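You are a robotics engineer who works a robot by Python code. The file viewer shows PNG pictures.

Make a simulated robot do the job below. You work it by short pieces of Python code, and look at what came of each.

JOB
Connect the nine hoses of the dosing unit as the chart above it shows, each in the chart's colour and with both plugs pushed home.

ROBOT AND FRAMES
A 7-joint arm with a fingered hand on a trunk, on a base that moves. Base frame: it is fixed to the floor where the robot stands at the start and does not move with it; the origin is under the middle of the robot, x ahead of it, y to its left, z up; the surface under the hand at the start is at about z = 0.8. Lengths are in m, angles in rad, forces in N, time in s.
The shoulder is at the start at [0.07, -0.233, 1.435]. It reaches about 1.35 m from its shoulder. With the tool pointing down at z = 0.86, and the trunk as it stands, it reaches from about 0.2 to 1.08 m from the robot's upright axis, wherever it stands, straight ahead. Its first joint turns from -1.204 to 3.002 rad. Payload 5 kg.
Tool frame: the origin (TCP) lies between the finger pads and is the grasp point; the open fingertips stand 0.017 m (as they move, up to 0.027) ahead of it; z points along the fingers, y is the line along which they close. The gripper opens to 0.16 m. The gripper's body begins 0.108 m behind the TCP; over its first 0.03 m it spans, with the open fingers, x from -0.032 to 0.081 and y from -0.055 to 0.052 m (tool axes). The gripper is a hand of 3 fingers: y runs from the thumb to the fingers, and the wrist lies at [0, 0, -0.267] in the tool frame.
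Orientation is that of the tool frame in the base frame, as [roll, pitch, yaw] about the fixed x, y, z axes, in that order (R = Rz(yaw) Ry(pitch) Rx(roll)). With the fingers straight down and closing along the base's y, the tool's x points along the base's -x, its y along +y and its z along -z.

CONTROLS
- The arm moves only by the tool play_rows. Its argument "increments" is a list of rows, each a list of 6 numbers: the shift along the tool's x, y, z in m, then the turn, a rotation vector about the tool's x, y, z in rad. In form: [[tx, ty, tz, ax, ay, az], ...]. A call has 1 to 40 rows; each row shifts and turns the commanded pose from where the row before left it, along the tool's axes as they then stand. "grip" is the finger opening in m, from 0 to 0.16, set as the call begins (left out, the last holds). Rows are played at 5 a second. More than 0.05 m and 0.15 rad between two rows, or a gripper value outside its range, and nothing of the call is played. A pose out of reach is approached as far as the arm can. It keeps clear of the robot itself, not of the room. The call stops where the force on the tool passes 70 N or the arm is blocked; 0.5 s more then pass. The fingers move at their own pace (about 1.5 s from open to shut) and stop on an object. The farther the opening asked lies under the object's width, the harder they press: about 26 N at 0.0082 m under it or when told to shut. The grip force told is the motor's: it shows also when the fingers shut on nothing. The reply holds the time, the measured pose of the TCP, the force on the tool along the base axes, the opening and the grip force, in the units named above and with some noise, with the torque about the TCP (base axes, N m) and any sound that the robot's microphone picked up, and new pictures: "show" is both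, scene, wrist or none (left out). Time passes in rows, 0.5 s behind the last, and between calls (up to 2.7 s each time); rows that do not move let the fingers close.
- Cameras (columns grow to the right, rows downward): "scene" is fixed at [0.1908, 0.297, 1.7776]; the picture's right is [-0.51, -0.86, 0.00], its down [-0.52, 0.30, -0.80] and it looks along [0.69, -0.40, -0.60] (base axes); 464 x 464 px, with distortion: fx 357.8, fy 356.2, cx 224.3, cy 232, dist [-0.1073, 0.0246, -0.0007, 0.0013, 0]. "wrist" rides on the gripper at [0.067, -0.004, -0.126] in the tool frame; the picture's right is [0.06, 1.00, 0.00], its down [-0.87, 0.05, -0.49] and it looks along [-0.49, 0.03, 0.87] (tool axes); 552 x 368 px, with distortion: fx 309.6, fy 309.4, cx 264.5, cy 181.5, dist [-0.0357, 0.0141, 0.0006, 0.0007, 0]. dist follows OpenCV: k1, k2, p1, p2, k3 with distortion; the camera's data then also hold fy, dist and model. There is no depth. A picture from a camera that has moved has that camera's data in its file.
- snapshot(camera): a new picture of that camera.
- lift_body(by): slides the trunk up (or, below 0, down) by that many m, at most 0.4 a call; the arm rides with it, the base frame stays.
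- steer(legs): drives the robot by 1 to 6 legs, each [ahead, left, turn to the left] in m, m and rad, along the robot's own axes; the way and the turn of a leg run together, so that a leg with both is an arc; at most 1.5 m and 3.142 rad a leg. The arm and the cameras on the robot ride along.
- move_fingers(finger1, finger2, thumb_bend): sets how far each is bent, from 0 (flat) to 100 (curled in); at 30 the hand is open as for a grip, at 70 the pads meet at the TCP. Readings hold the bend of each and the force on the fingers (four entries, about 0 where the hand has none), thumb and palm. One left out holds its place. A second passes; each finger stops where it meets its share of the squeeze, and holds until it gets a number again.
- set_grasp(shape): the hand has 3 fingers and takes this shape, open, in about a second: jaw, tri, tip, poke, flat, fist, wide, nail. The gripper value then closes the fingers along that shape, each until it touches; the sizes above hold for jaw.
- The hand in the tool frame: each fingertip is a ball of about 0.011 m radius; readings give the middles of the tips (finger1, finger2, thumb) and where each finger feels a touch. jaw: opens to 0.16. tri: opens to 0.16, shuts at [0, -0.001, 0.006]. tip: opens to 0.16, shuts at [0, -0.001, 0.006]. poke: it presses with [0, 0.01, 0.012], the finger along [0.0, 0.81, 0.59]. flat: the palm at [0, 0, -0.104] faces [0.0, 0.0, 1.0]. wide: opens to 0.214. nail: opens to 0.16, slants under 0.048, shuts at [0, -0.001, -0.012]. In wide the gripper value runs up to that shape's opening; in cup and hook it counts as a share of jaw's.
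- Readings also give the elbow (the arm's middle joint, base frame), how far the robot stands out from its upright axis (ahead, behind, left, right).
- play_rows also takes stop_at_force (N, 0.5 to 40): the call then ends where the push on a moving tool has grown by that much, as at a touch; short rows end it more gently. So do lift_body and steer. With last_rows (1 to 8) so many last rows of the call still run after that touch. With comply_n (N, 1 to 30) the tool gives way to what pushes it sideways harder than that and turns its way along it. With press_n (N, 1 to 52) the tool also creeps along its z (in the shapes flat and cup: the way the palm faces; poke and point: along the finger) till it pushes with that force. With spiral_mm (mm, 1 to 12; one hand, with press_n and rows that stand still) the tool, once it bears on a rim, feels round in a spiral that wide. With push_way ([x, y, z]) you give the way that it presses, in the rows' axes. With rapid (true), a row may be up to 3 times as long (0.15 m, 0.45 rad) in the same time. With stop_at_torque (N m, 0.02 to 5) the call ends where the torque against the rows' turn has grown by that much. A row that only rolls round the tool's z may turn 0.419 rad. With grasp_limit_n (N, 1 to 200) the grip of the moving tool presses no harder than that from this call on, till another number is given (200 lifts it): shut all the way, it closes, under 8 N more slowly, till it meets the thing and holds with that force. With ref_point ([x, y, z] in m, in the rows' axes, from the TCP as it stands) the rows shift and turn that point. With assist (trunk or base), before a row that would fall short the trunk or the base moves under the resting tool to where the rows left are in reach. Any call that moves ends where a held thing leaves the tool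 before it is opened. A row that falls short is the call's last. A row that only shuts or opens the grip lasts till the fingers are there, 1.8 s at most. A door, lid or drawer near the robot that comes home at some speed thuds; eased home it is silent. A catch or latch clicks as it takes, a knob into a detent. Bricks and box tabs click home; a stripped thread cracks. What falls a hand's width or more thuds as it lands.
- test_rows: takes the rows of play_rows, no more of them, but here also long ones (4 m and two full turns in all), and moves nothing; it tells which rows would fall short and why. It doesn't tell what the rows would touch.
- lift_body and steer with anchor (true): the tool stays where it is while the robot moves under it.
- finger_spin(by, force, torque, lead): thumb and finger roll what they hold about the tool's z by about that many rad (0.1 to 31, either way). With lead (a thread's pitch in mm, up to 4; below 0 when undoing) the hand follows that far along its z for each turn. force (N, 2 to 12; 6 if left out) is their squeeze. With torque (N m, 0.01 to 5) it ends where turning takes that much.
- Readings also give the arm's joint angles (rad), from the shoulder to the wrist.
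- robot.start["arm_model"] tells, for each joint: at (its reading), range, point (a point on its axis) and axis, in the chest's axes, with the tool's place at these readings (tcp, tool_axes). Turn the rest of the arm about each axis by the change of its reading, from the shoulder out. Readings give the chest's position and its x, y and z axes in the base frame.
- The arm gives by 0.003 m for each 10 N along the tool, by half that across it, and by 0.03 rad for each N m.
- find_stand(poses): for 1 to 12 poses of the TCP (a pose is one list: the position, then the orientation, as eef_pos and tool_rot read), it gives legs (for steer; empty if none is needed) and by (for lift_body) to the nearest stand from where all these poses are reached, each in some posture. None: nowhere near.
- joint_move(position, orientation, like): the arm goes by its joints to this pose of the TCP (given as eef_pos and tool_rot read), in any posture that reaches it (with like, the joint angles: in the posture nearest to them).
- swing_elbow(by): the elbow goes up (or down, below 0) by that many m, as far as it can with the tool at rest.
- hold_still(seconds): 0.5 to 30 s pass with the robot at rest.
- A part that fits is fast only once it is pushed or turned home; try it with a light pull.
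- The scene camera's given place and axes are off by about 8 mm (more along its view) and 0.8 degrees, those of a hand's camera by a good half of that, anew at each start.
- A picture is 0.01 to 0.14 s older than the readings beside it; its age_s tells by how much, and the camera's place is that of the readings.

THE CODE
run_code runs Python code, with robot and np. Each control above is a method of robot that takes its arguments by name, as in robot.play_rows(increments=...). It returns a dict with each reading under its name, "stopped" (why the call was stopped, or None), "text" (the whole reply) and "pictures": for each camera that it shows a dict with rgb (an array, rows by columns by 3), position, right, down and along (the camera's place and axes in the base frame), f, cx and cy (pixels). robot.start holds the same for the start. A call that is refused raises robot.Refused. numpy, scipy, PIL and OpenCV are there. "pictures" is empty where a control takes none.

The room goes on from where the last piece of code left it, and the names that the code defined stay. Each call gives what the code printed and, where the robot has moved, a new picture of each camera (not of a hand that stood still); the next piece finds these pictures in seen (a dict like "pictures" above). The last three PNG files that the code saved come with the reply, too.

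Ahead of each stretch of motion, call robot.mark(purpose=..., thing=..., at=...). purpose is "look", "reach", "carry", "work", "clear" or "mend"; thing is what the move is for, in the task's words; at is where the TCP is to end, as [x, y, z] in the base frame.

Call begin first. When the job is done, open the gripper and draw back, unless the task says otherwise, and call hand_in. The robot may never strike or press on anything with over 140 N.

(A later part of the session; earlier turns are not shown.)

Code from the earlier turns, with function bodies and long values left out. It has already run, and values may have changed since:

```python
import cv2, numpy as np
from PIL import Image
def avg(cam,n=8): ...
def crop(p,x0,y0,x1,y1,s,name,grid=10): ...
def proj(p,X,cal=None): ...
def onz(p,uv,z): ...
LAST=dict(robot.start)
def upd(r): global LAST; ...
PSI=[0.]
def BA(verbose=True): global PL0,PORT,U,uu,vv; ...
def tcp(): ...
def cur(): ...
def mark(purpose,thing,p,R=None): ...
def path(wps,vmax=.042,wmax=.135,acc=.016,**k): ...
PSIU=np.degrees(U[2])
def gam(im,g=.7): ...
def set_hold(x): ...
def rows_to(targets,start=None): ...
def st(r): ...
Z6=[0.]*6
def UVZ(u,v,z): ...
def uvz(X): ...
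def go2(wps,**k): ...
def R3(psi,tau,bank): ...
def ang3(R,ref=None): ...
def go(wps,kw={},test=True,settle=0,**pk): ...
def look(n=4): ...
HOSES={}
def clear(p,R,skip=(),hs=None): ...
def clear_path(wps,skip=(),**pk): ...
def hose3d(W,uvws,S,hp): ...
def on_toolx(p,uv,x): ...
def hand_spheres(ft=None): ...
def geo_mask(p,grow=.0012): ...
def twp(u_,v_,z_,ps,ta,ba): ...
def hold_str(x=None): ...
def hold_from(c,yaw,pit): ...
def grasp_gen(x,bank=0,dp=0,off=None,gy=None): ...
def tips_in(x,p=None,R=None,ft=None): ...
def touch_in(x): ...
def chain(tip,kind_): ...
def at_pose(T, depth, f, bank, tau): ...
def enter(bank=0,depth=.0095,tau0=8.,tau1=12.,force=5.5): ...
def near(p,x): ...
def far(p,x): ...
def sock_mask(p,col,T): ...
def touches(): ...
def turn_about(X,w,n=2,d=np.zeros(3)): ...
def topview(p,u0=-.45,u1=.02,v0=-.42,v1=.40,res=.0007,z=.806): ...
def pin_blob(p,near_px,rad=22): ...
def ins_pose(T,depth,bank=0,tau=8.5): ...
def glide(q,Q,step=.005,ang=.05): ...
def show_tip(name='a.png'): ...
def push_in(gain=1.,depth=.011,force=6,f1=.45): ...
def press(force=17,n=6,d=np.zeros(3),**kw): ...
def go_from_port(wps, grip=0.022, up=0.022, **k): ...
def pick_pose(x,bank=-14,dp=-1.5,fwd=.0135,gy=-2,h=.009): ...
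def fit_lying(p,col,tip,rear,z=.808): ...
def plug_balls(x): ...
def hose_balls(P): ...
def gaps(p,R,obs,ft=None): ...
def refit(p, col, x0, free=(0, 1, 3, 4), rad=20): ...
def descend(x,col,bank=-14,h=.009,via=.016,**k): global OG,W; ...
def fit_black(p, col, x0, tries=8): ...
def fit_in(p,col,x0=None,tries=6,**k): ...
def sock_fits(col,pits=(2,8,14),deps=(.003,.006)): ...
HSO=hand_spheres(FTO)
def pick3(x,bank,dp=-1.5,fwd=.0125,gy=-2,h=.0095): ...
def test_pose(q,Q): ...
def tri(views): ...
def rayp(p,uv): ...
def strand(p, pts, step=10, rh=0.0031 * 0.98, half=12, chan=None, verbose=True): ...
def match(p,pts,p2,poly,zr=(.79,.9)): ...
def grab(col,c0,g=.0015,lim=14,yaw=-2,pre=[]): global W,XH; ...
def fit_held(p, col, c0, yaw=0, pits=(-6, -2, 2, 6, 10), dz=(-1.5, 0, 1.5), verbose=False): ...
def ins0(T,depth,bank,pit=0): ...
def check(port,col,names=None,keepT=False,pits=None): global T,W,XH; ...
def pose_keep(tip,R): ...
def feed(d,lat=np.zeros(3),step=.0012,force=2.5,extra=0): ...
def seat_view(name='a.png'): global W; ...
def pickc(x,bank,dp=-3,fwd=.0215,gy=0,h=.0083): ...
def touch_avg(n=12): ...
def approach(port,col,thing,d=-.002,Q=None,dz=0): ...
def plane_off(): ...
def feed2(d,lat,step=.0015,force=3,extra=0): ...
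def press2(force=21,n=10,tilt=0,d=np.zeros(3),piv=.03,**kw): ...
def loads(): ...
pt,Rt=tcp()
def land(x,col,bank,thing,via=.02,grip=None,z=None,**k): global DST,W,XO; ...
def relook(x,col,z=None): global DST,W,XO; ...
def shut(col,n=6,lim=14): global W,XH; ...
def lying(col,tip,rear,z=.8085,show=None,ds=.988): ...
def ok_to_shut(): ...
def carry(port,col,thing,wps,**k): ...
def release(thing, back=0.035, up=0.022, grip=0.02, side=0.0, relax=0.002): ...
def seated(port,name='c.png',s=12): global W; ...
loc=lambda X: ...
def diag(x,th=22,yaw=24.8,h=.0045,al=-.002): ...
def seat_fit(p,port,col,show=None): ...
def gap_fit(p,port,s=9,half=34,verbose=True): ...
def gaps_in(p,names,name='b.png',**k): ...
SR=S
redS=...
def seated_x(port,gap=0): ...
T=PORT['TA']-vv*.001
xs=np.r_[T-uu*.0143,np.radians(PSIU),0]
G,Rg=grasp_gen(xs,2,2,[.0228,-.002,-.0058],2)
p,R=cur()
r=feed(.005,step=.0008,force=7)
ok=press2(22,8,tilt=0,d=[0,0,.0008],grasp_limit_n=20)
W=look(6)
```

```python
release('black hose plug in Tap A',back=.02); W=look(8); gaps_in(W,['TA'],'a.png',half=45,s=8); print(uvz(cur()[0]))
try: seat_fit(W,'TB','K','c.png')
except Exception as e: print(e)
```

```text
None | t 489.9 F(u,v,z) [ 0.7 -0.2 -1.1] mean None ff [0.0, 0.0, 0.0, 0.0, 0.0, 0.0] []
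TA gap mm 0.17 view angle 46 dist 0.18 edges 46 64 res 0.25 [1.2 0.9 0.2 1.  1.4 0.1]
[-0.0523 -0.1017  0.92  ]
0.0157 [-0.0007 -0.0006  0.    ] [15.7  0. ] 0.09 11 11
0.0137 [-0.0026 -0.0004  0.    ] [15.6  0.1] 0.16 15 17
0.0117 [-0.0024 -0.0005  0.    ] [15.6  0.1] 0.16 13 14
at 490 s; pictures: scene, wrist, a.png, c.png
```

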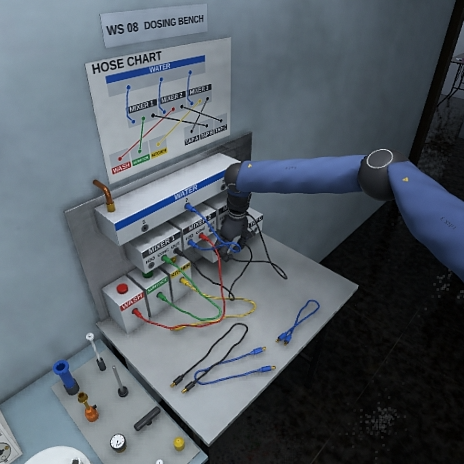

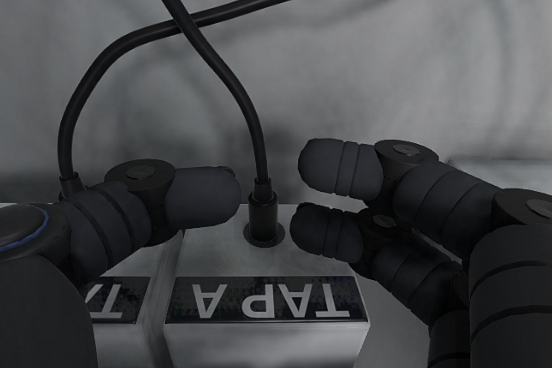

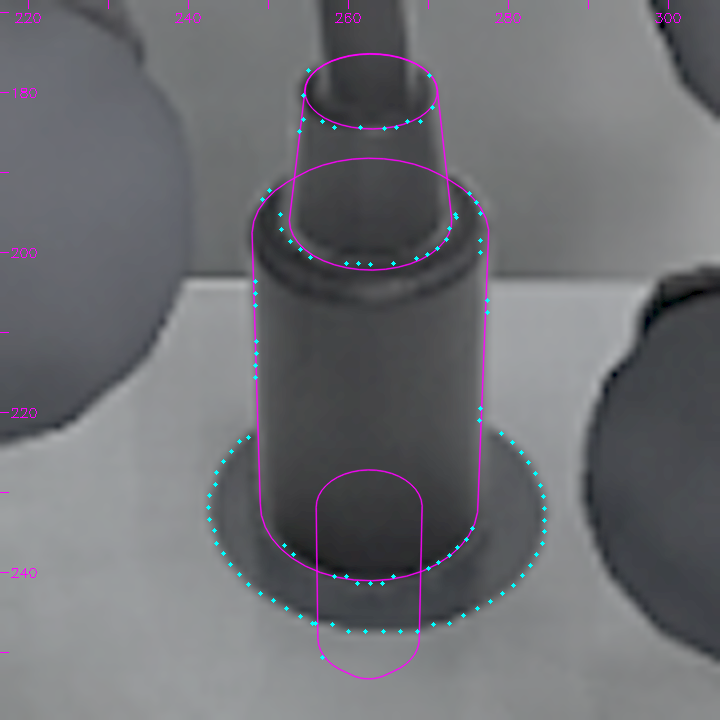

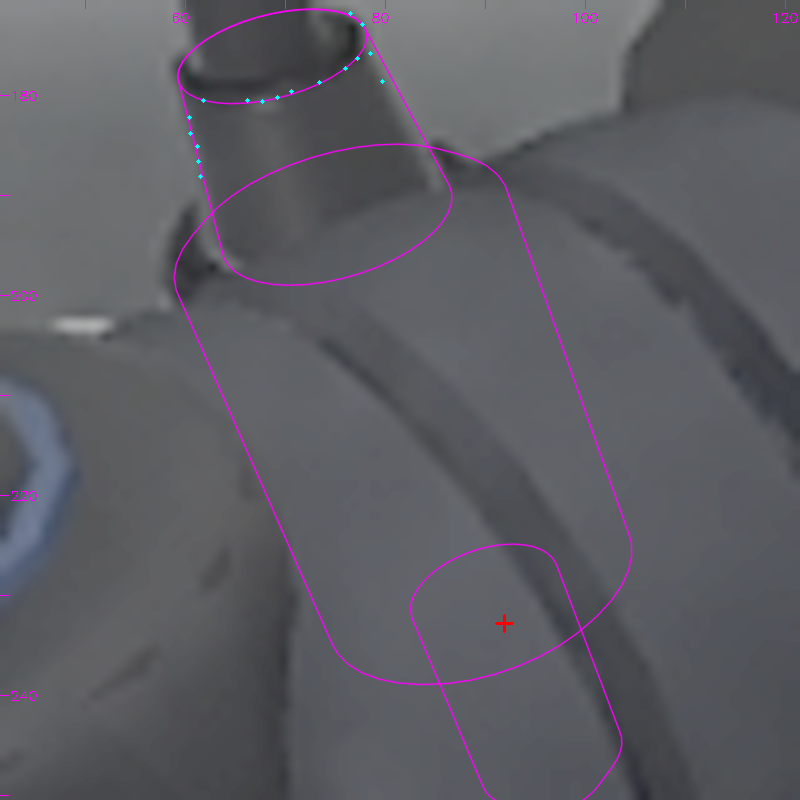

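```python
HOSES['yel']=[(0,.1,.885),(-.05,.097,.883),(-.1,.06,.855),(-.15,-.005,.825),(-.19,-.045,.806)]
for (u_,v_,hd) in[(-.226,.008,62),(-.215,.028,50),(-.205,.04,48)]:
    for tau,b in[(0,0),(5,-3),(8,-5)]:
        print(u_,v_,tau,b,{k:v for k,v in clear(UVZ(u_,v_,.8115),R3(PSIU+hd,tau,b)).items() if k in('blue','K2','red','grn','yel','K1')})
wps=[(UVZ(-.12,-.09,.93),25,5,3),(UVZ(-.24,-.06,.91),50,6,0),(UVZ(-.235,.005,.865),66,6,-3)]
print(clear_path(wps)); rows,poses=path(wps); print(robot.test_rows(increments=rows)['text'][:100])
```

```text
-0.226 0.008 0 0 {'blue': (-11, 'wrist'), 'yel': (3, 'th'), 'K2': (24, 'th'), 'grn': (90, 'f2'), 'K1': (107, 'th'), 'red': (44, 'palm')}
-0.226 0.008 5 -3 {'blue': (8, 'wrist'), 'yel': (4, 'th'), 'K2': (28, 'th'), 'grn': (97, 'f2'), 'K1': (107, 'th'), 'red': (55, 'palm')}
-0.226 0.008 8 -5 {'blue': (23, 'wrist'), 'yel': (5, 'th'), 'K2': (31, 'th'), 'grn': (101, 'f2'), 'K1': (107, 'th'), 'red': (62, 'palm')}
-0.215 0.028 0 0 {'blue': (-29, 'wrist'), 'yel': (4, 'th'), 'K2': (15, 'th'), 'grn': (58, 'f2'), 'K1': (113, 'th'), 'red': (25, 'palm')}
-0.215 0.028 5 -3 {'blue': (-19, 'wrist'), 'yel': (6, 'th'), 'K2': (19, 'th'), 'grn': (63, 'f2'), 'K1': (113, 'th'), 'red': (37, 'palm')}
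-0.215 0.028 8 -5 {'blue': (-4, 'wrist'), 'yel': (8, 'th'), 'K2': (21, 'th'), 'grn': (67, 'f2'), 'K1': (114, 'th'), 'red': (42, 'f2')}
-0.205 0.04 0 0 {'blue': (-41, 'wrist'), 'yel': (3, 'th'), 'K2': (2, 'th'), 'grn': (41, 'f2'), 'K1': (118, 'th'), 'red': (11, 'palm')}
-0.205 0.04 5 -3 {'blue': (-34, 'wrist'), 'yel': (5, 'th'), 'K2': (5, 'th'), 'grn': (46, 'f2'), 'K1': (118, 'th'), 'red': (21, 'f2')}
-0.205 0.04 8 -5 {'blue': (-20, 'wrist'), 'yel': (7, 'th'), 'K2': (7, 'th'), 'grn': (49, 'f2'), 'K1': (119, 'th'), 'red': (25, 'f2')}
(10, {'table': (51, 'f1', 9), 'unit': (35, 'f2-TA', 0), 'plugs': (27, 'th-TA', 0), 'blue': (16, 'wrist', 9), 'yel': (51, 'th', 9), 'K2': (44, 'th', 2), 'grn': (91, 'f2', 9), 'K1': (25, 'th', 0), 'red': (35, 'f2', 1)})
every row is in reach
fingertips at the last pose, as now bent (base frame): [[0.812, -0.185, 0.863]
at 490 s; pictures: scene, wrist
```

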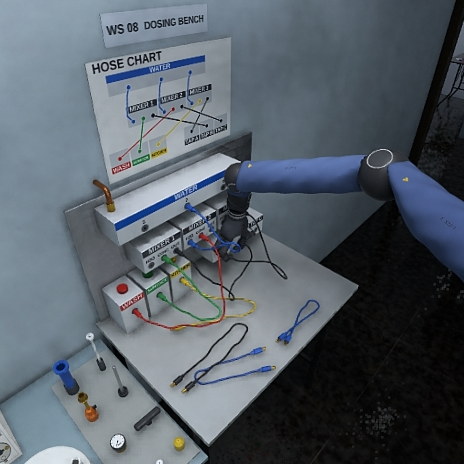

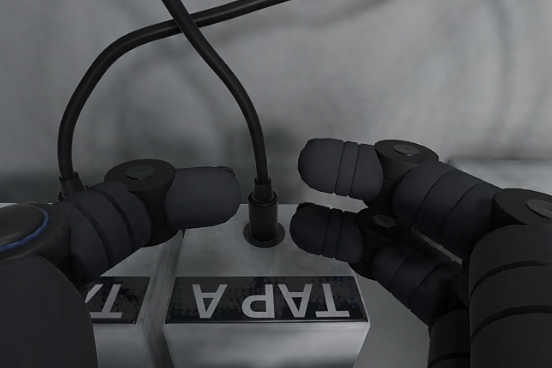

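```python
mark('reach','yellow hose, to draw its free plug out from under the others',UVZ(-.226,.008,.812))
r=go2(wps,settle=1); W=look(4); WY=W; S=avg('scene',6)
Image.fromarray(gam(crop(W,0,0,552,368,2,None,grid=20),.7)).save('a.png')
```

```text
11 rows; err mm [2.7 0.9 3.8] ang [65.6  6.  -2.7] | None t 493.2 F [-0.4, 0.1, 0.1] ff [0.1, 0.0, 0.2, 0.0, 0.0, 0.1]
at 493 s; pictures: scene, wrist, a.png
```

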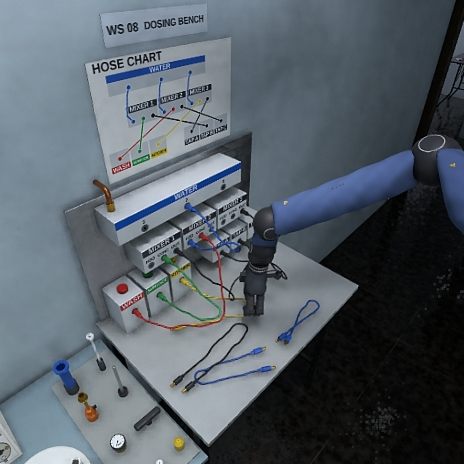

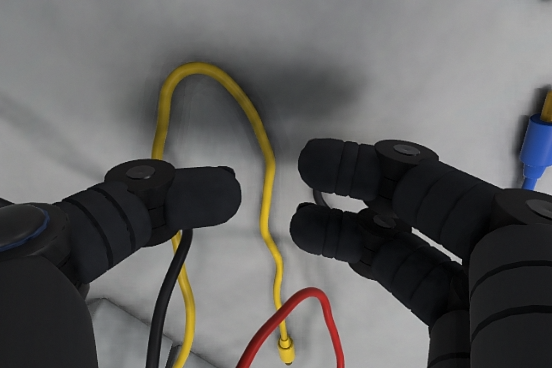

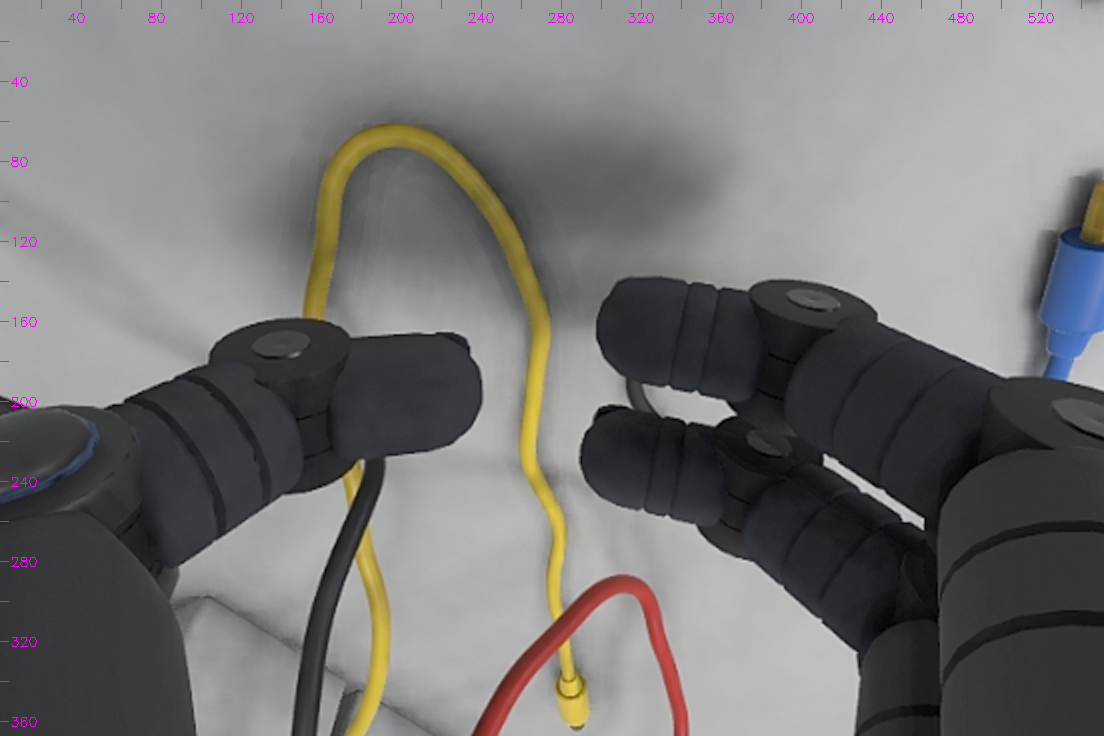

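```python
ypx=[(285,336),(277,300),(279,262),(264,228),(267,190),(270,162),(260,128),(243,97),(220,74),(198,67),(178,74),(166,92),(162,125),(157,158)]
YP=onz(W,ypx,.8031); s_=np.r_[0,np.cumsum(np.linalg.norm(np.diff(YP,axis=0),axis=1))]
for q,X,s1 in zip(ypx,YP,s_): print(q,uvz(X),round(s1,3))
_=strand(W,ypx[4:]+[],step=14,chan=2)
yS=[(186,282),(196,290),(206,296),(220,298),(240,298),(250,301),(255,307)]
hose3d(W,[(175,240),(184,280),(190,315),(186,350),(178,366)],SR,yS)
hose3d(W,[(187,235),(177,265),(162,305),(153,365)],SR,[(202,275),(214,283),(228,290),(234,298)])
hose3d(W,[(243,365),(262,335),(290,307),(312,293),(328,315),(340,365)],SR,redS[3:9])
```

```text
(285, 336) [-0.1073  0.1995  0.8031] 0.0
(277, 300) [-0.1362  0.1445  0.8031] 0.062
(279, 262) [-0.167   0.1034  0.8031] 0.114
(264, 228) [-0.1793  0.067   0.8031] 0.152
(267, 190) [-0.2014  0.0404  0.8031] 0.187
(270, 162) [-0.2158  0.0239  0.8031] 0.208
(260, 128) [-0.2246  0.002   0.8031] 0.232
(243, 97) [-0.2281 -0.0181  0.8031] 0.252
(220, 74) [-0.2261 -0.0349  0.8031] 0.269
(198, 67) [-0.2191 -0.0444  0.8031] 0.281
(178, 74) [-0.2079 -0.048   0.8031] 0.293
(166, 92) [-0.1953 -0.045   0.8031] 0.306
(162, 125) [-0.1787 -0.0327  0.8031] 0.327
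(157, 158) [-0.159  -0.0189  0.8031] 0.351
[268. 186.] 10.8 [-0.2143  0.0255  0.8253] 40 21
[270. 172.] 11.1 [-0.2205  0.0189  0.8246] 20 23
[270. 158.] 10.9 [-0.2229  0.0149  0.8175] 16 19
[265. 145.] 12.1 [-0.2296  0.002   0.8285] 10 11
[261. 132.] 10.9 [-0.2257  0.0018  0.8093] 13 9
[256. 119.] 11.0 [-0.2272 -0.0052  0.8065] 9 10
[249. 106.] 10.9 [-0.2269 -0.0116  0.8014] 9 9
[241.  95.] 11.0 [-0.2264 -0.0188  0.7988] 9 10
[231.  85.] 14.1 [-0.2367 -0.0321  0.8332] 12 10
[220.  76.] 13.5 [-0.2328 -0.0367  0.8244] 10 11
[208.  69.] 13.2 [-0.2277 -0.0415  0.8171] 12 14
[195.  68.] 13.9 [-0.2238 -0.046   0.8195] 11 26
[181.  71.] 11.6 [-0.2053 -0.0479  0.7914] 9 22
[171.  82.] 13.6 [-0.2102 -0.048   0.8203] 10 21
[167.  95.] 12.1 [-0.1978 -0.0442  0.8095] 10 13
[165. 109.] 12.1 [-0.1941 -0.0399  0.8144] 9 14
[162. 122.] 9.9 [-0.1694 -0.0315  0.7858] 11 19
[159. 136.] 10.2 [-0.167  -0.0274  0.7957] 20 35
[157. 150.] 10.1 [-0.1603 -0.0223  0.799 ] 15 43
(175, 240) [-0.1513  0.0187  0.8392] 0.1
(184, 280) [-0.1388  0.0419  0.848 ] 0.1
(190, 315) [-0.1281  0.0615  0.8581] 0.1
(186, 350) [-0.1053  0.0832  0.8656] 0.2
(178, 366) [-0.0951  0.0879  0.8721] 0.1
(187, 235) [-0.1719  0.0127  0.8512] 0.3
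(177, 265) [-0.1649  0.0174  0.8648] 0.1
(162, 305) [-0.1562  0.0222  0.882 ] 0.1
(153, 365) [-0.1407  0.0382  0.9003] 0.1
(243, 365) [-0.172   0.0679  0.8954] 0.1
(262, 335) [-0.1782  0.0737  0.879 ] 0.2
(290, 307) [-0.14    0.1595  0.8032] 0.1
(312, 293) [-0.193   0.1058  0.8395] 0.1
(328, 315) [-0.2032  0.1051  0.859 ] 0.1
(340, 365) [-0.1713  0.1816  0.8517] 0.1
at 493 s; pictures: none, as the robot has not moved
```

```python
Rg=R3(PSIU+66,5,2); A_=UVZ(-.2222,.008,.8031); G=np.r_[A_[:2],.8132]+Rg[:,1]*.0012*np.array([1,1,0]); a=ang3(Rg,PSI[0]); print(clear(G,Rg))
mark('reach','yellow hose, to draw its free plug out from under the others',G,Rg)
r=go2([(G+[0,0,.018],)+a,(G,)+a],vmax=.02,acc=.009,blend=.012,settle=1)
W=look(3); xh=np.r_[A_,np.radians(PSIU+66),0]; print(tips_in(xh)); crop(W,170,110,370,280,5,'a.png')
```

```text
{'table': (1, 'th'), 'unit': (150, 'th-TA'), 'plugs': (122, 'th-TA'), 'blue': (16, 'wrist'), 'yel': (1, 'th'), 'K2': (19, 'th'), 'grn': (98, 'f2'), 'K1': (105, 'th'), 'red': (49, 'palm')}
7 rows; err mm [-1.6 -0.2 -1.5] ang [81.8  4.8  2. ] | None t 494.8 F [-0.7, 0.4, 0.7] ff [1.3, 0.0, 0.1, 0.0, 0.0, 0.0] 
{'rear': [-15.8, 24.3, 7.4], 'front': [14.2, 23.9, 9.8], 'thumb': [-0.6, -18.9, 8.1]}
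at 495 s; pictures: scene, wrist, a.png
```

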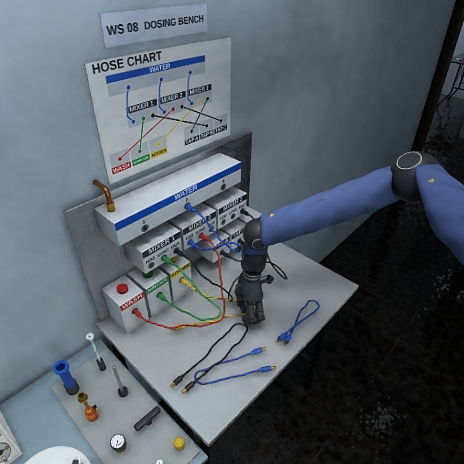

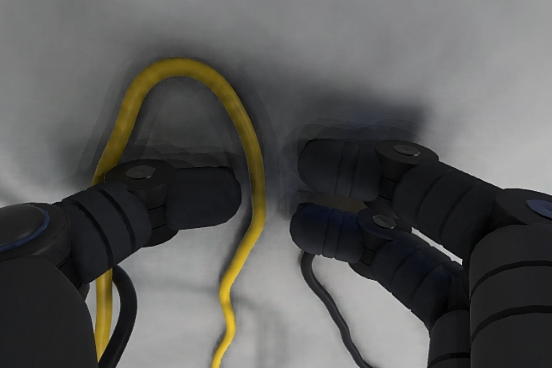

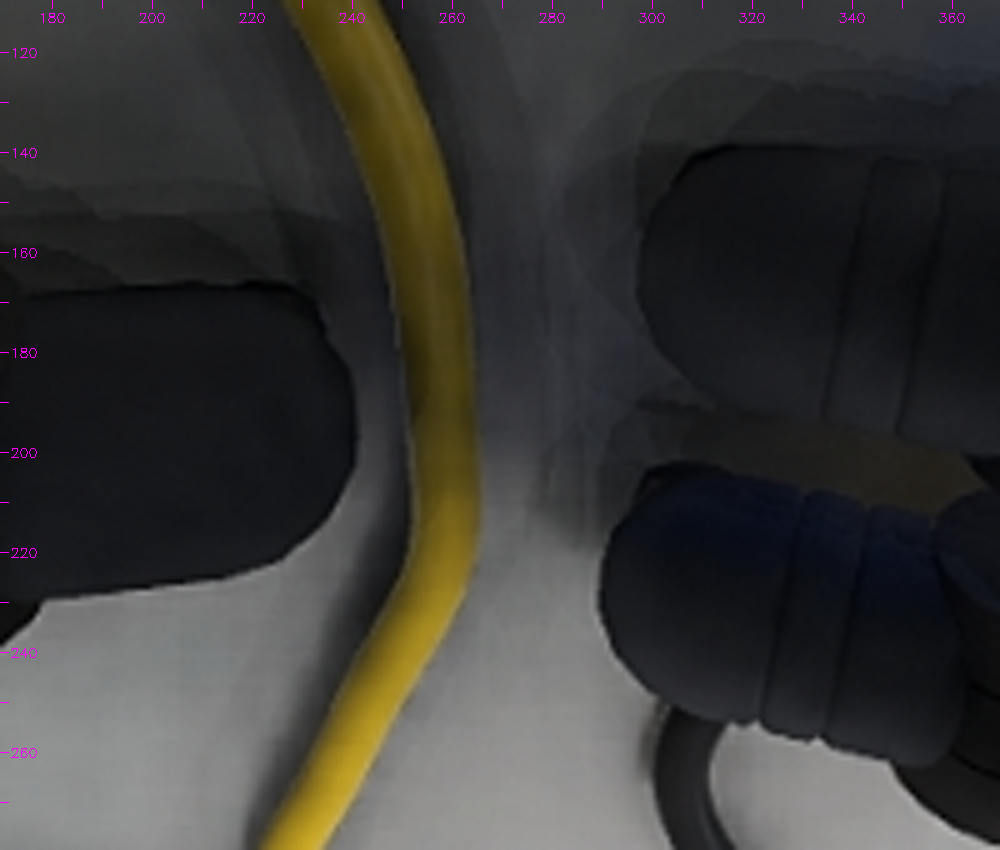

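```python
r=upd(robot.play_rows(increments=[Z6]*6,grip=0,grasp_limit_n=14,press_n=2)); st(r); print(r['fingertips'],r['opening'],r['finger_force'],r.get('touch'))
W=look(3); print(tips_in(xh)); Image.fromarray(gam(crop(W,170,110,370,280,5,None),.6)).save('a.png')
```

```text
None | t 496.5 F(u,v,z) [ 0.1 -0.5  2.9] mean [-0.55, -0.23, 2.9] ff [1.4, 0.1, 0.2, 0.1, 1.5, 0.0] []
[[0.0152, 0.0068, -0.0101], [-0.0158, 0.0072, -0.0098], [-0.0008, -0.0149, -0.012]] 0.0 14.3 [[0.0208, -0.0009, -0.002], None, [0.0071, -0.0067, -0.0008]]
{'rear': [-16.5, 10.2, 5.9], 'front': [14.4, 10.5, 8.2], 'thumb': [-0.7, -11.6, 8.5]}
at 497 s; pictures: scene, wrist, a.png
```

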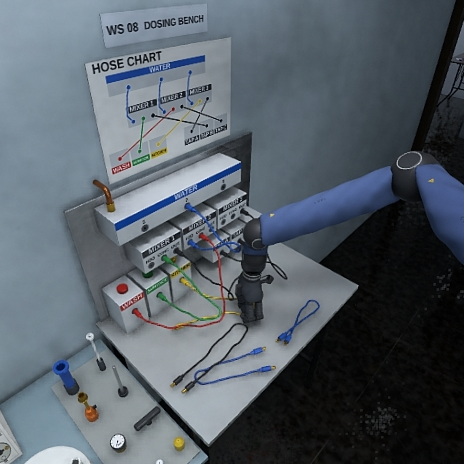

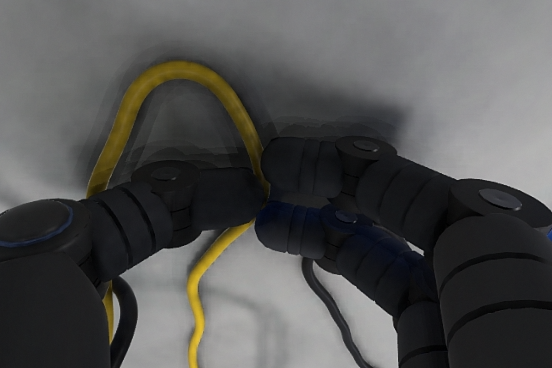

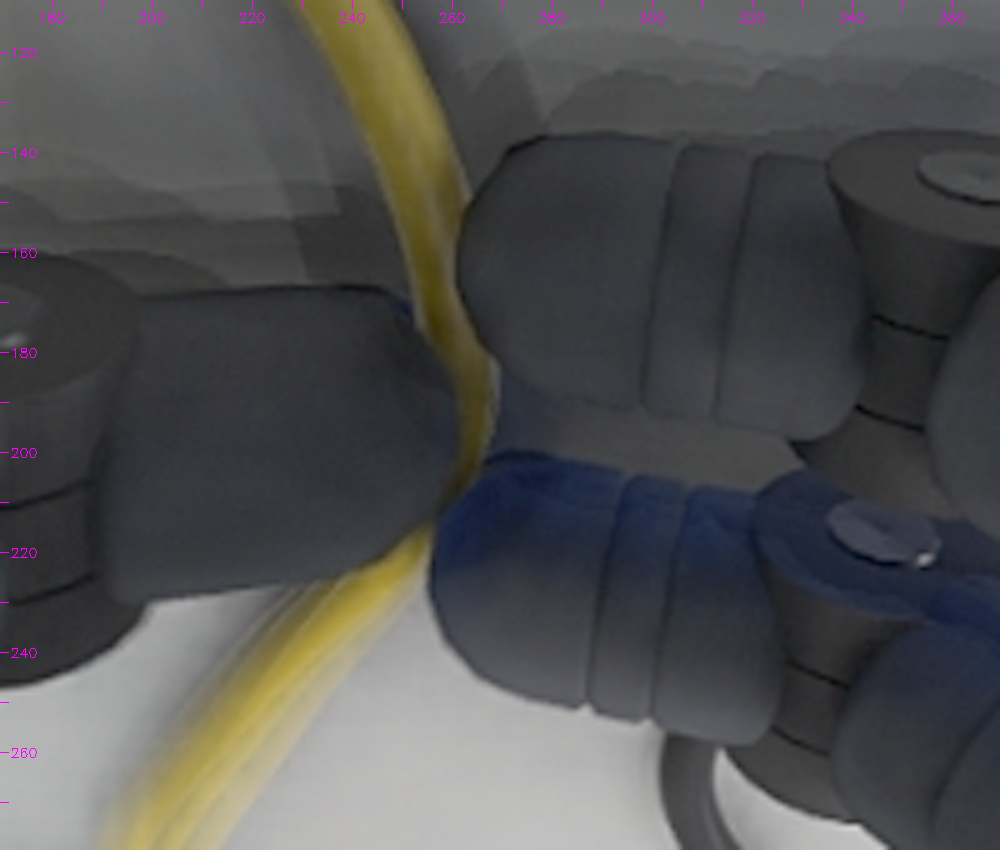

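```python
HS=hand_spheres(); p,R=cur(); a0=ang3(R,PSI[0]); print(uvz(p),a0)
HOSES['K2']=[(-.037,.11,1.027),(-.074,.105,1.005),(-.094,.09,.97),(-.125,.063,.929),(-.141,.038,.90),(-.156,.022,.882),(-.172,.012,.85),(-.15,.0,.825),(-.12,-.047,.845),(-.118,-.08,.865),(-.109,-.12,.869),(-.098,-.16,.872),(-.07,-.195,.882),(-.037,-.2,.887)]
wps=[(UVZ(-.226,.0,.815),88,4,1),(UVZ(-.245,-.05,.815),140,2,0),(UVZ(-.262,-.085,.815),208,2,0)]
print(clear_path(wps,skip=('yel',),vmax=.02,wmax=.11)); rows,poses=path(wps,vmax=.02,wmax=.11,acc=.007,blend=.02); print(len(rows),robot.test_rows(increments=rows)['text'][:200])
```

```text
[-0.2258  0.0079  0.8125] (np.float64(81.76965490946364), np.float64(4.643265035548064), np.float64(1.8041888772618104))
(22, {'table': (0, 'f1', 0), 'unit': (153, 'th-TA', 0), 'plugs': (121, 'cam-TA', 14), 'blue': (16, 'wrist', 0), 'K2': (9, 'th', 0), 'grn': (104, 'f2', 0), 'K1': (31, 'f2', 21), 'red': (52, 'palm', 0)})
24 every row is in reach
fingertips at the last pose, as now bent (base frame): [[0.852, -0.272, 0.813], [0.825, -0.286, 0.813], [0.83, -0.262, 0.814]]
at 497 s; pictures: scene, wrist
```

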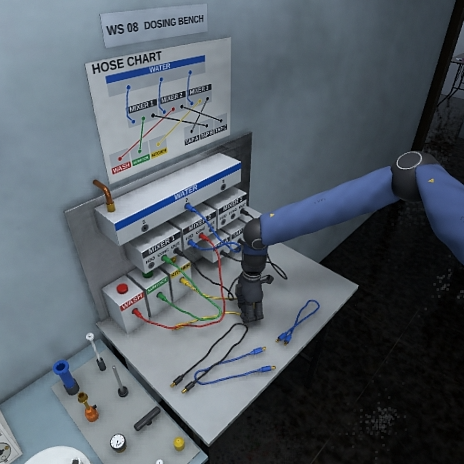

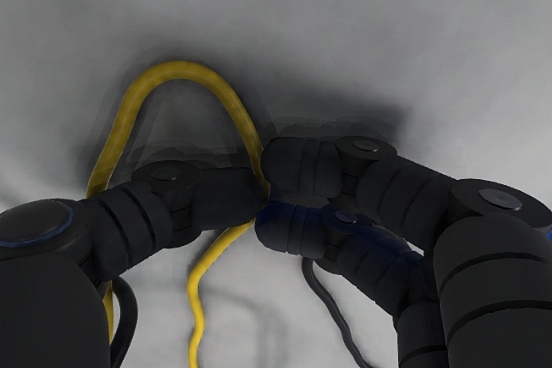

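```python
mark('carry','yellow hose, drawn out so that its free plug can be reached',wps[-1][0],R3(*wps[-1][1:]))
r=go(wps,vmax=.02,wmax=.11,acc=.007,blend=.02,settle=1)
S=avg('scene',6); Image.fromarray(gam(crop(S,135,225,325,390,5.5,None),.7)).save('b.png')
```

```text
25 rows; err mm [0.6 1.8 1. ] ang [208.    1.9  -0.2] | None t 502.0 F [0.4, -0.5, -0.5] ff [0.0, 0.1, 0.0, 0.0, 0.1, 0.1]
at 502 s; pictures: scene, wrist, b.png
```

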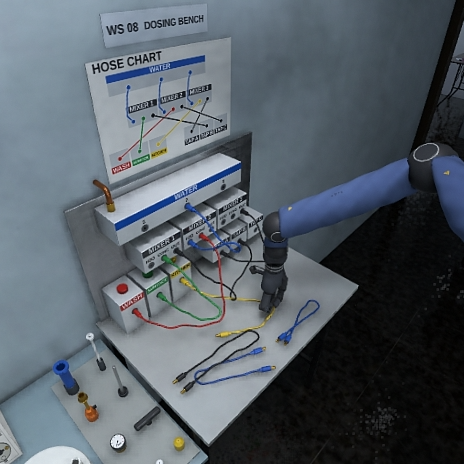

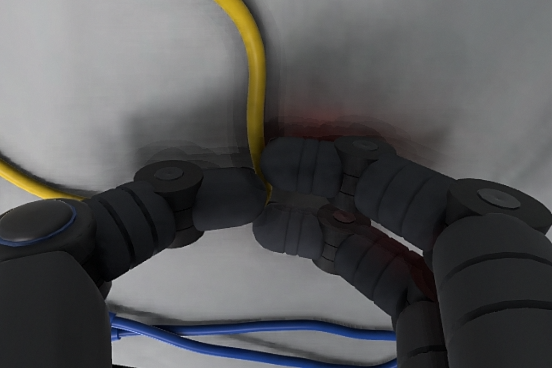

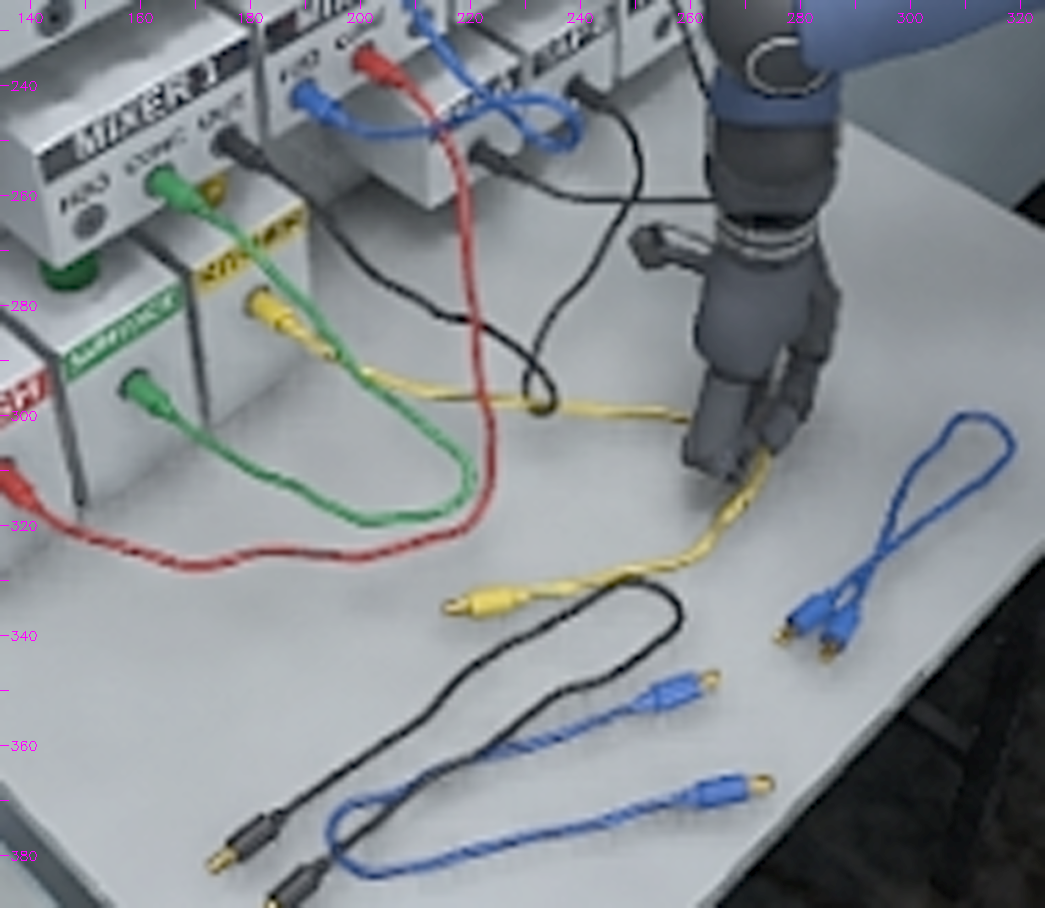

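```python
Image.fromarray(gam(topview(S,u1=-.05,v0=-.25),.7)).save('b.png')
for q in[(216,335),(224,334),(230,333),(247,329),(260,326),(266,319),(274,308),(260,300),(235,298)]: print(q,uvz(onz(S,[q],.804)))
print(uvz(cur()[0])); W=look(2); print([uvz(onz(W,[q],.804)) for q in[(258,170),(255,60),(228,5),(5,170),(70,198)]])
```

```text
(216, 335) [-0.2128  0.1414  0.804 ]
(224, 334) [-0.2287  0.1203  0.804 ]
(230, 333) [-0.2401  0.1037  0.804 ]
(247, 329) [-0.2696  0.0527  0.804 ]
(260, 326) [-0.2928  0.0133  0.804 ]
(266, 319) [-0.2886 -0.0238  0.804 ]
(274, 308) [-0.2781 -0.0813  0.804 ]
(260, 300) [-0.2185 -0.0761  0.804 ]
(235, 298) [-0.1473 -0.0208  0.804 ]
[-0.261  -0.0834  0.816 ]
[array([-0.2571, -0.0776,  0.804 ]), array([-0.2148, -0.065 ,  0.804 ]), array([-0.2007, -0.0523,  0.804 ]), array([-0.2872,  0.0278,  0.804 ]), array([-0.2947,  0.0008,  0.804 ])]
at 502 s; pictures: b.png
```

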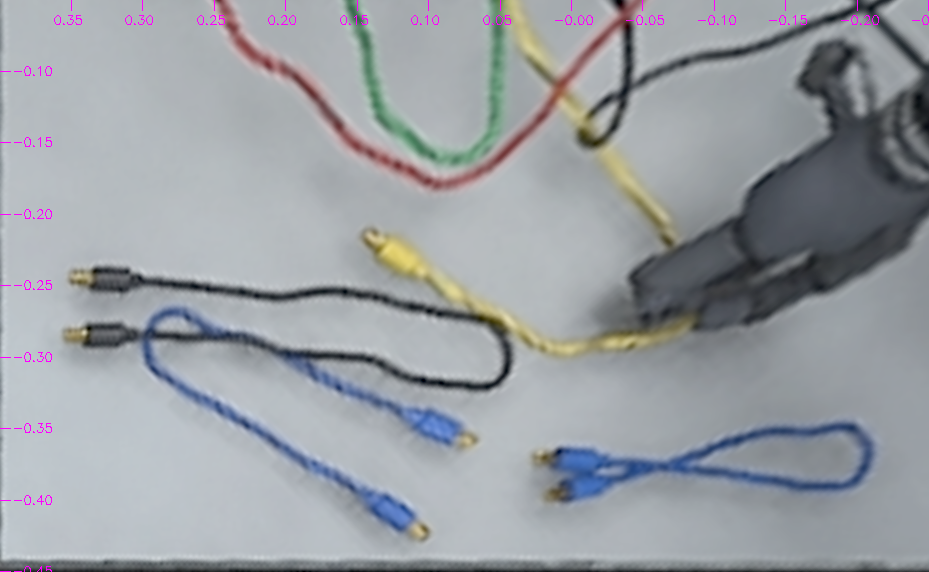

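```python
HS=HSO; p,R=cur()
wps=[(p+[0,0,.016],200,2,0),(UVZ(-.285,-.025,.842),125,2,0),(UVZ(-.29,-.008,.838),108,2,0)]
print(clear_path(wps,skip=('yel',),blend=.02)); rows,poses=path(wps,blend=.02); print(robot.test_rows(increments=rows)['text'][:60])
mark('reach','yellow hose, second pull',UVZ(-.291,-.005,.812))
r=upd(robot.play_rows(increments=[Z6]*2+rows+[Z6],grip=.02,grasp_limit_n=14)); st(r)
if r['stopped']: r=go2(wps,blend=.02,settle=1)
PSI[0]=ang3(cur()[1],108)[0]; W=look(3); Image.fromarray(gam(crop(W,0,0,552,368,2,None,grid=20),.7)).save('a.png')
```

```text
(16, {'table': (8, 'f1', 0), 'unit': (173, 'cam-TA', 1), 'plugs': (131, 'cam-TA', 0), 'blue': (40, 'wrist', 15), 'K2': (45, 'th', 10), 'grn': (122, 'th', 7), 'K1': (28, 'f2', 0), 'red': (74, 'th', 9)})
every row is in reach
fingertips at the last pose, as now be
None | t 507.1 F(u,v,z) [0.9 0.5 0.8] mean None ff [0.0, 0.0, 0.0, 0.1, 0.1, 0.0] []
at 507 s; pictures: scene, wrist, a.png
```

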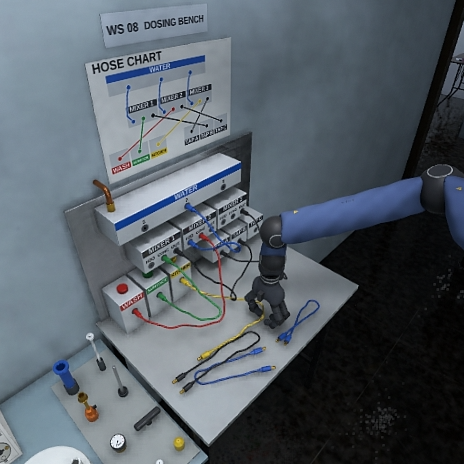

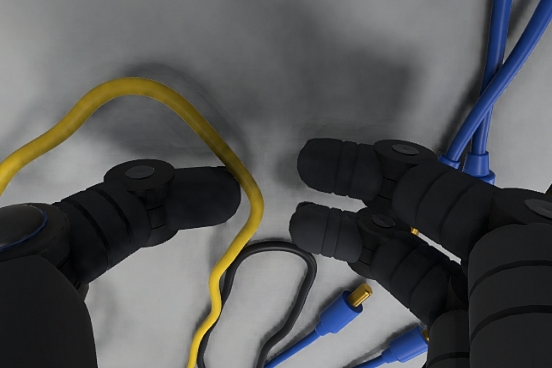

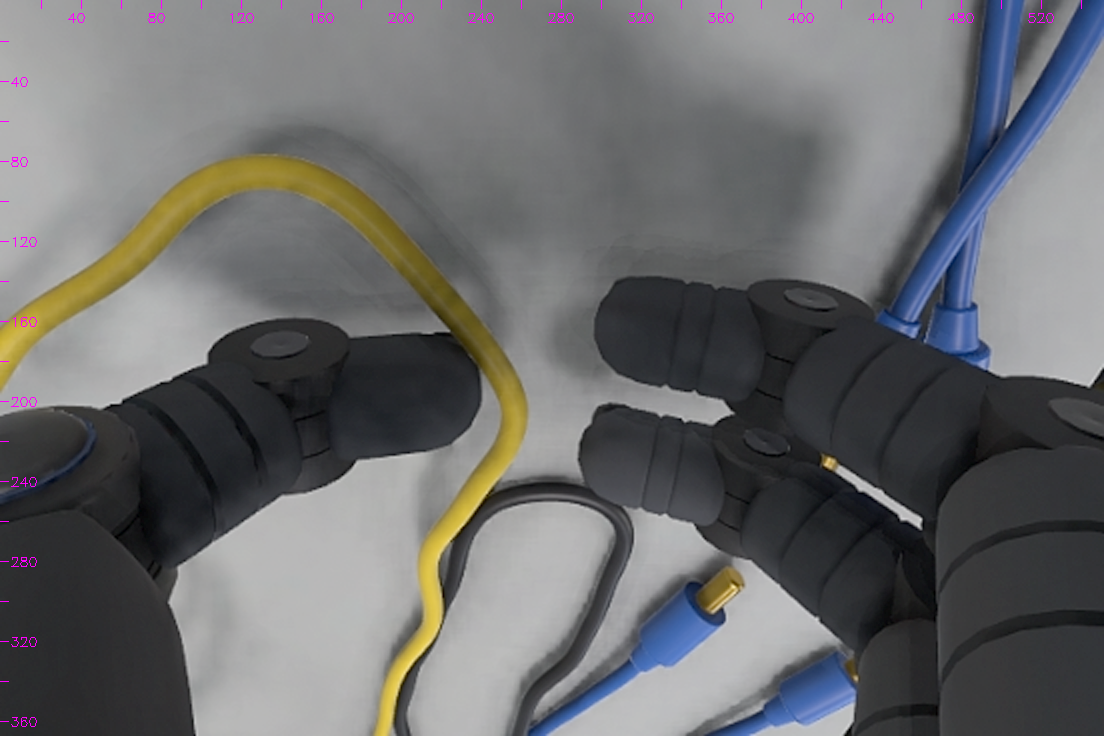

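```python
S=avg('scene',8); Image.fromarray(gam(topview(S,u1=-.05,v0=-.25),.7)).save('b.png')
Image.fromarray(gam(crop(S,135,225,325,400,5.5,None),.7)).save('c.png')
_=strand(W,[(5,180),(45,140),(90,102),(130,86),(170,100),(210,135),(245,180),(257,210),(245,240),(216,275),(214,310),(197,345),(190,367)],step=22,chan=2,half=16)
```

```text
[  8. 177.] 7.2 [-0.0551  0.096   0.691 ] 9 38
[ 20. 158.] 18.1 [-0.1933 -0.0142  0.8334] 45 45
[ 39. 146.] 18.2 [-0.2007 -0.0192  0.8316] 49 43
[ 57. 134.] 18.1 [-0.2081 -0.0242  0.8302] 44 60
[ 74. 119.] 18.2 [-0.2136 -0.0295  0.8273] 30 34
[ 89. 103.] 18.2 [-0.2189 -0.0356  0.8246] 36 20
[107.  90.] 17.4 [-0.2242 -0.0395  0.8197] 33 24
[129.  86.] 16.0 [-0.23   -0.04    0.8128] 20 20
[152.  88.] 15.8 [-0.2397 -0.0406  0.8155] 28 25
[172.  99.] 15.6 [-0.2478 -0.0378  0.8168] 26 24
[189. 113.] 15.2 [-0.2543 -0.0325  0.8167] 24 24
[204. 130.] 15.0 [-0.2605 -0.0268  0.8185] 17 21
[218. 146.] 15.1 [-0.2671 -0.0221  0.8225] 24 26
[233. 163.] 14.2 [-0.2732 -0.0133  0.8189] 28 6
[246. 180.] 13.9 [-0.2797 -0.006   0.8203] 44 14
[256. 200.] 13.9 [-0.2848  0.0009  0.8249] 44 36
[253. 222.] 12.7 [-0.2847  0.0171  0.8201] 37 43
[240. 239.] 10.8 [-0.2792  0.0427  0.8048] 23 51
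[231. 260.] 19.1 [-0.2773 -0.0034  0.8652] 60 30
[214. 275.] 9.4 [-0.2647  0.0821  0.7981] 27 36
[218. 298.] 16.3 [-0.2736  0.022   0.8606] 41 20
[209. 318.] 17.7 [-0.2714  0.0198  0.8708] 78 18
[199. 338.] 17.0 [-0.2685  0.0301  0.8721] 49 20
[196. 360.] 17.7 [-0.2686  0.0322  0.8788] 32 27
at 507 s; pictures: b.png, c.png
```

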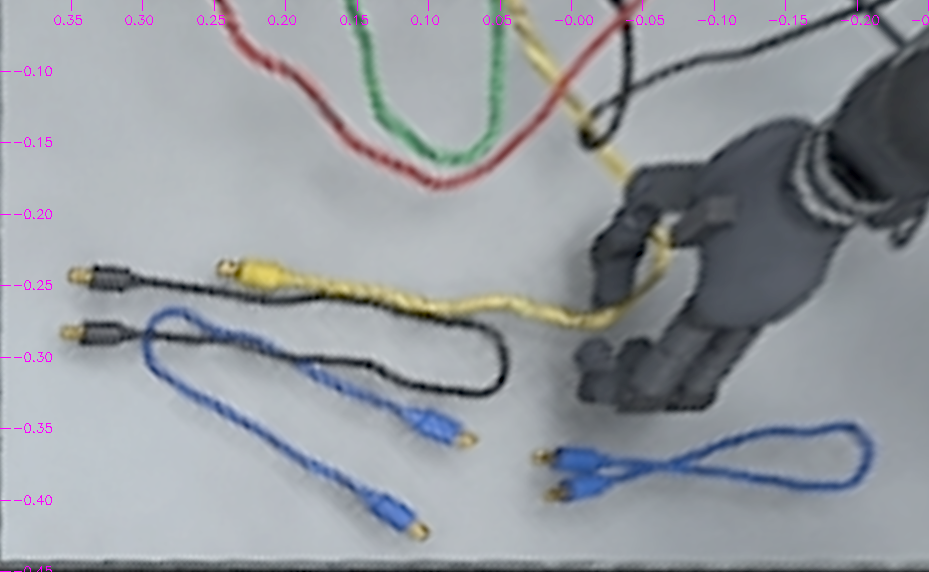

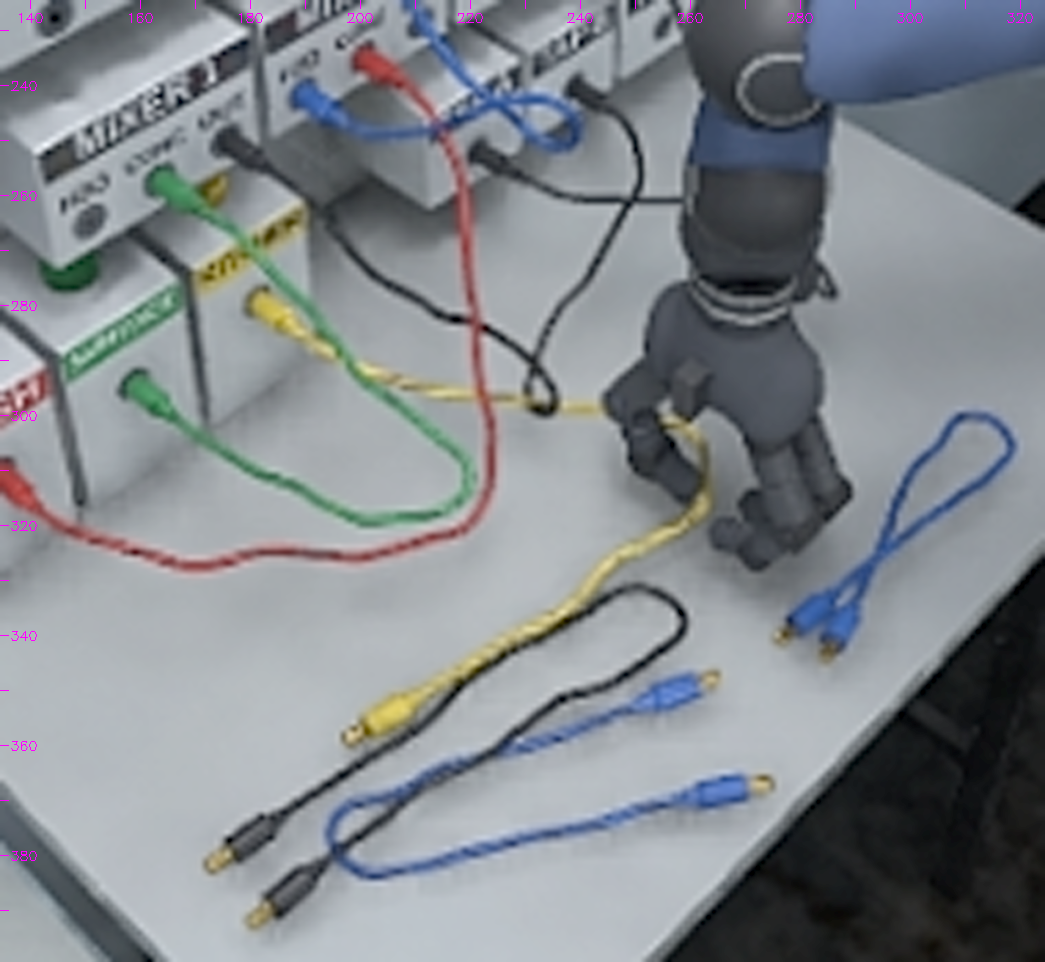

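```python
W=look(8); Image.fromarray(gam(crop(W,180,130,320,270,7,None),.5)).save('a.png'); print(LAST['fingertips'],LAST['touch'],LAST['finger forces'],uvz(cur()[0]))
pt,Rt=tcp(); print([proj(W,pt+Rt@np.array(t))[0].round(1) for t in LAST['fingertips']])
Image.fromarray(gam(crop(avg('scene',12),235,295,295,345,16,None),.6)).save('b.png')
```

```text
Traceback (most recent call last):
  File "code303", line 1, in <module>
    W=look(8); Image.fromarray(gam(crop(W,180,130,320,270,7,None),.5)).save('a.png'); print(LAST['fingertips'],LAST['touch'],LAST['finger forces'],uvz(cur()[0]))
                                                                                                               ~~~~^^^^^^^^^
KeyError: 'touch'
at 507 s; pictures: a.png
```

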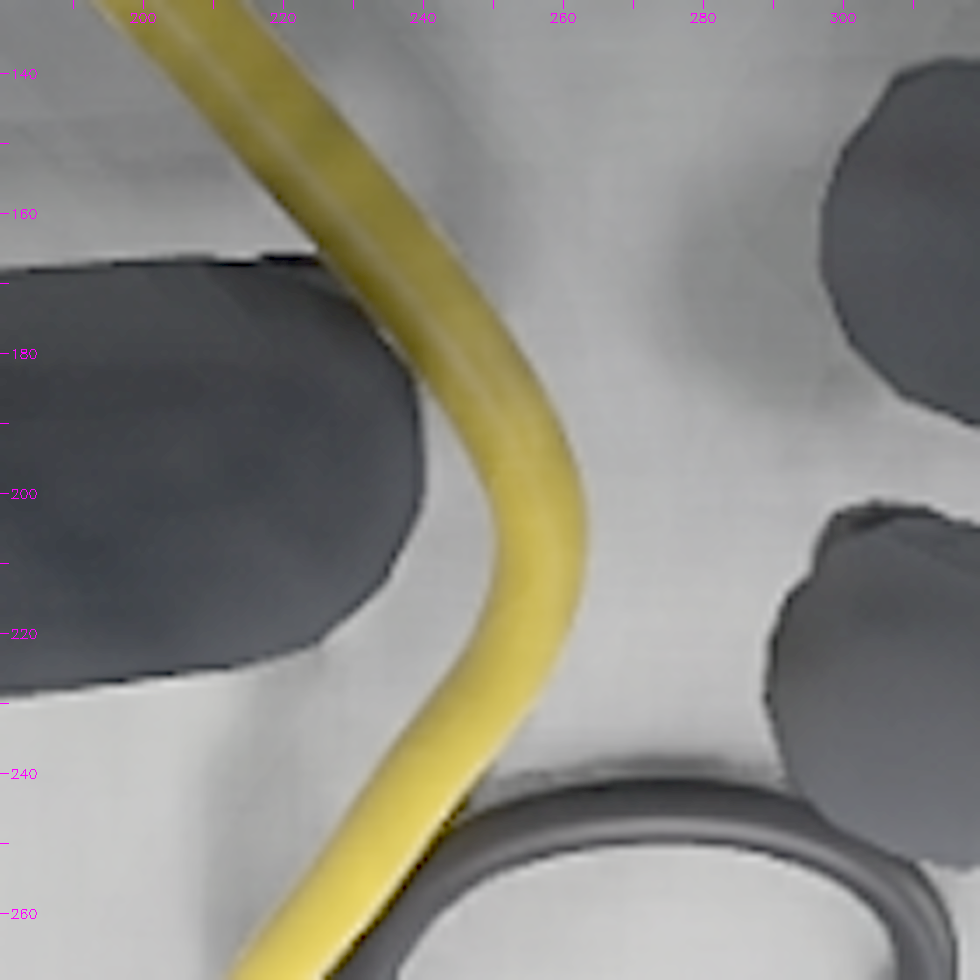

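```python
p,R=cur(); mark('mend','yellow hose, shed from the thumbnail',p+[0,0,.006],R)
r=upd(robot.play_rows(increments=rows_to(glide(p+[0,0,.006],R,step=.002))+[Z6],grip=.065,grasp_limit_n=14)); st(r); print(r['fingertips'])
W=look(3); Image.fromarray(gam(crop(W,0,0,552,368,2,None,grid=20),.7)).save('a.png')
```

```text
None | t 508.4 F(u,v,z) [ 0.6 -0.2 -0.1] mean None ff [0.0, 0.1, 0.1, 0.0, 0.0, 0.0] []
[[0.0158, 0.043, 0.0007], [-0.015, 0.0422, 0.0002], [0.0005, -0.0437, -0.0004]]
at 508 s; pictures: scene, wrist, a.png
```

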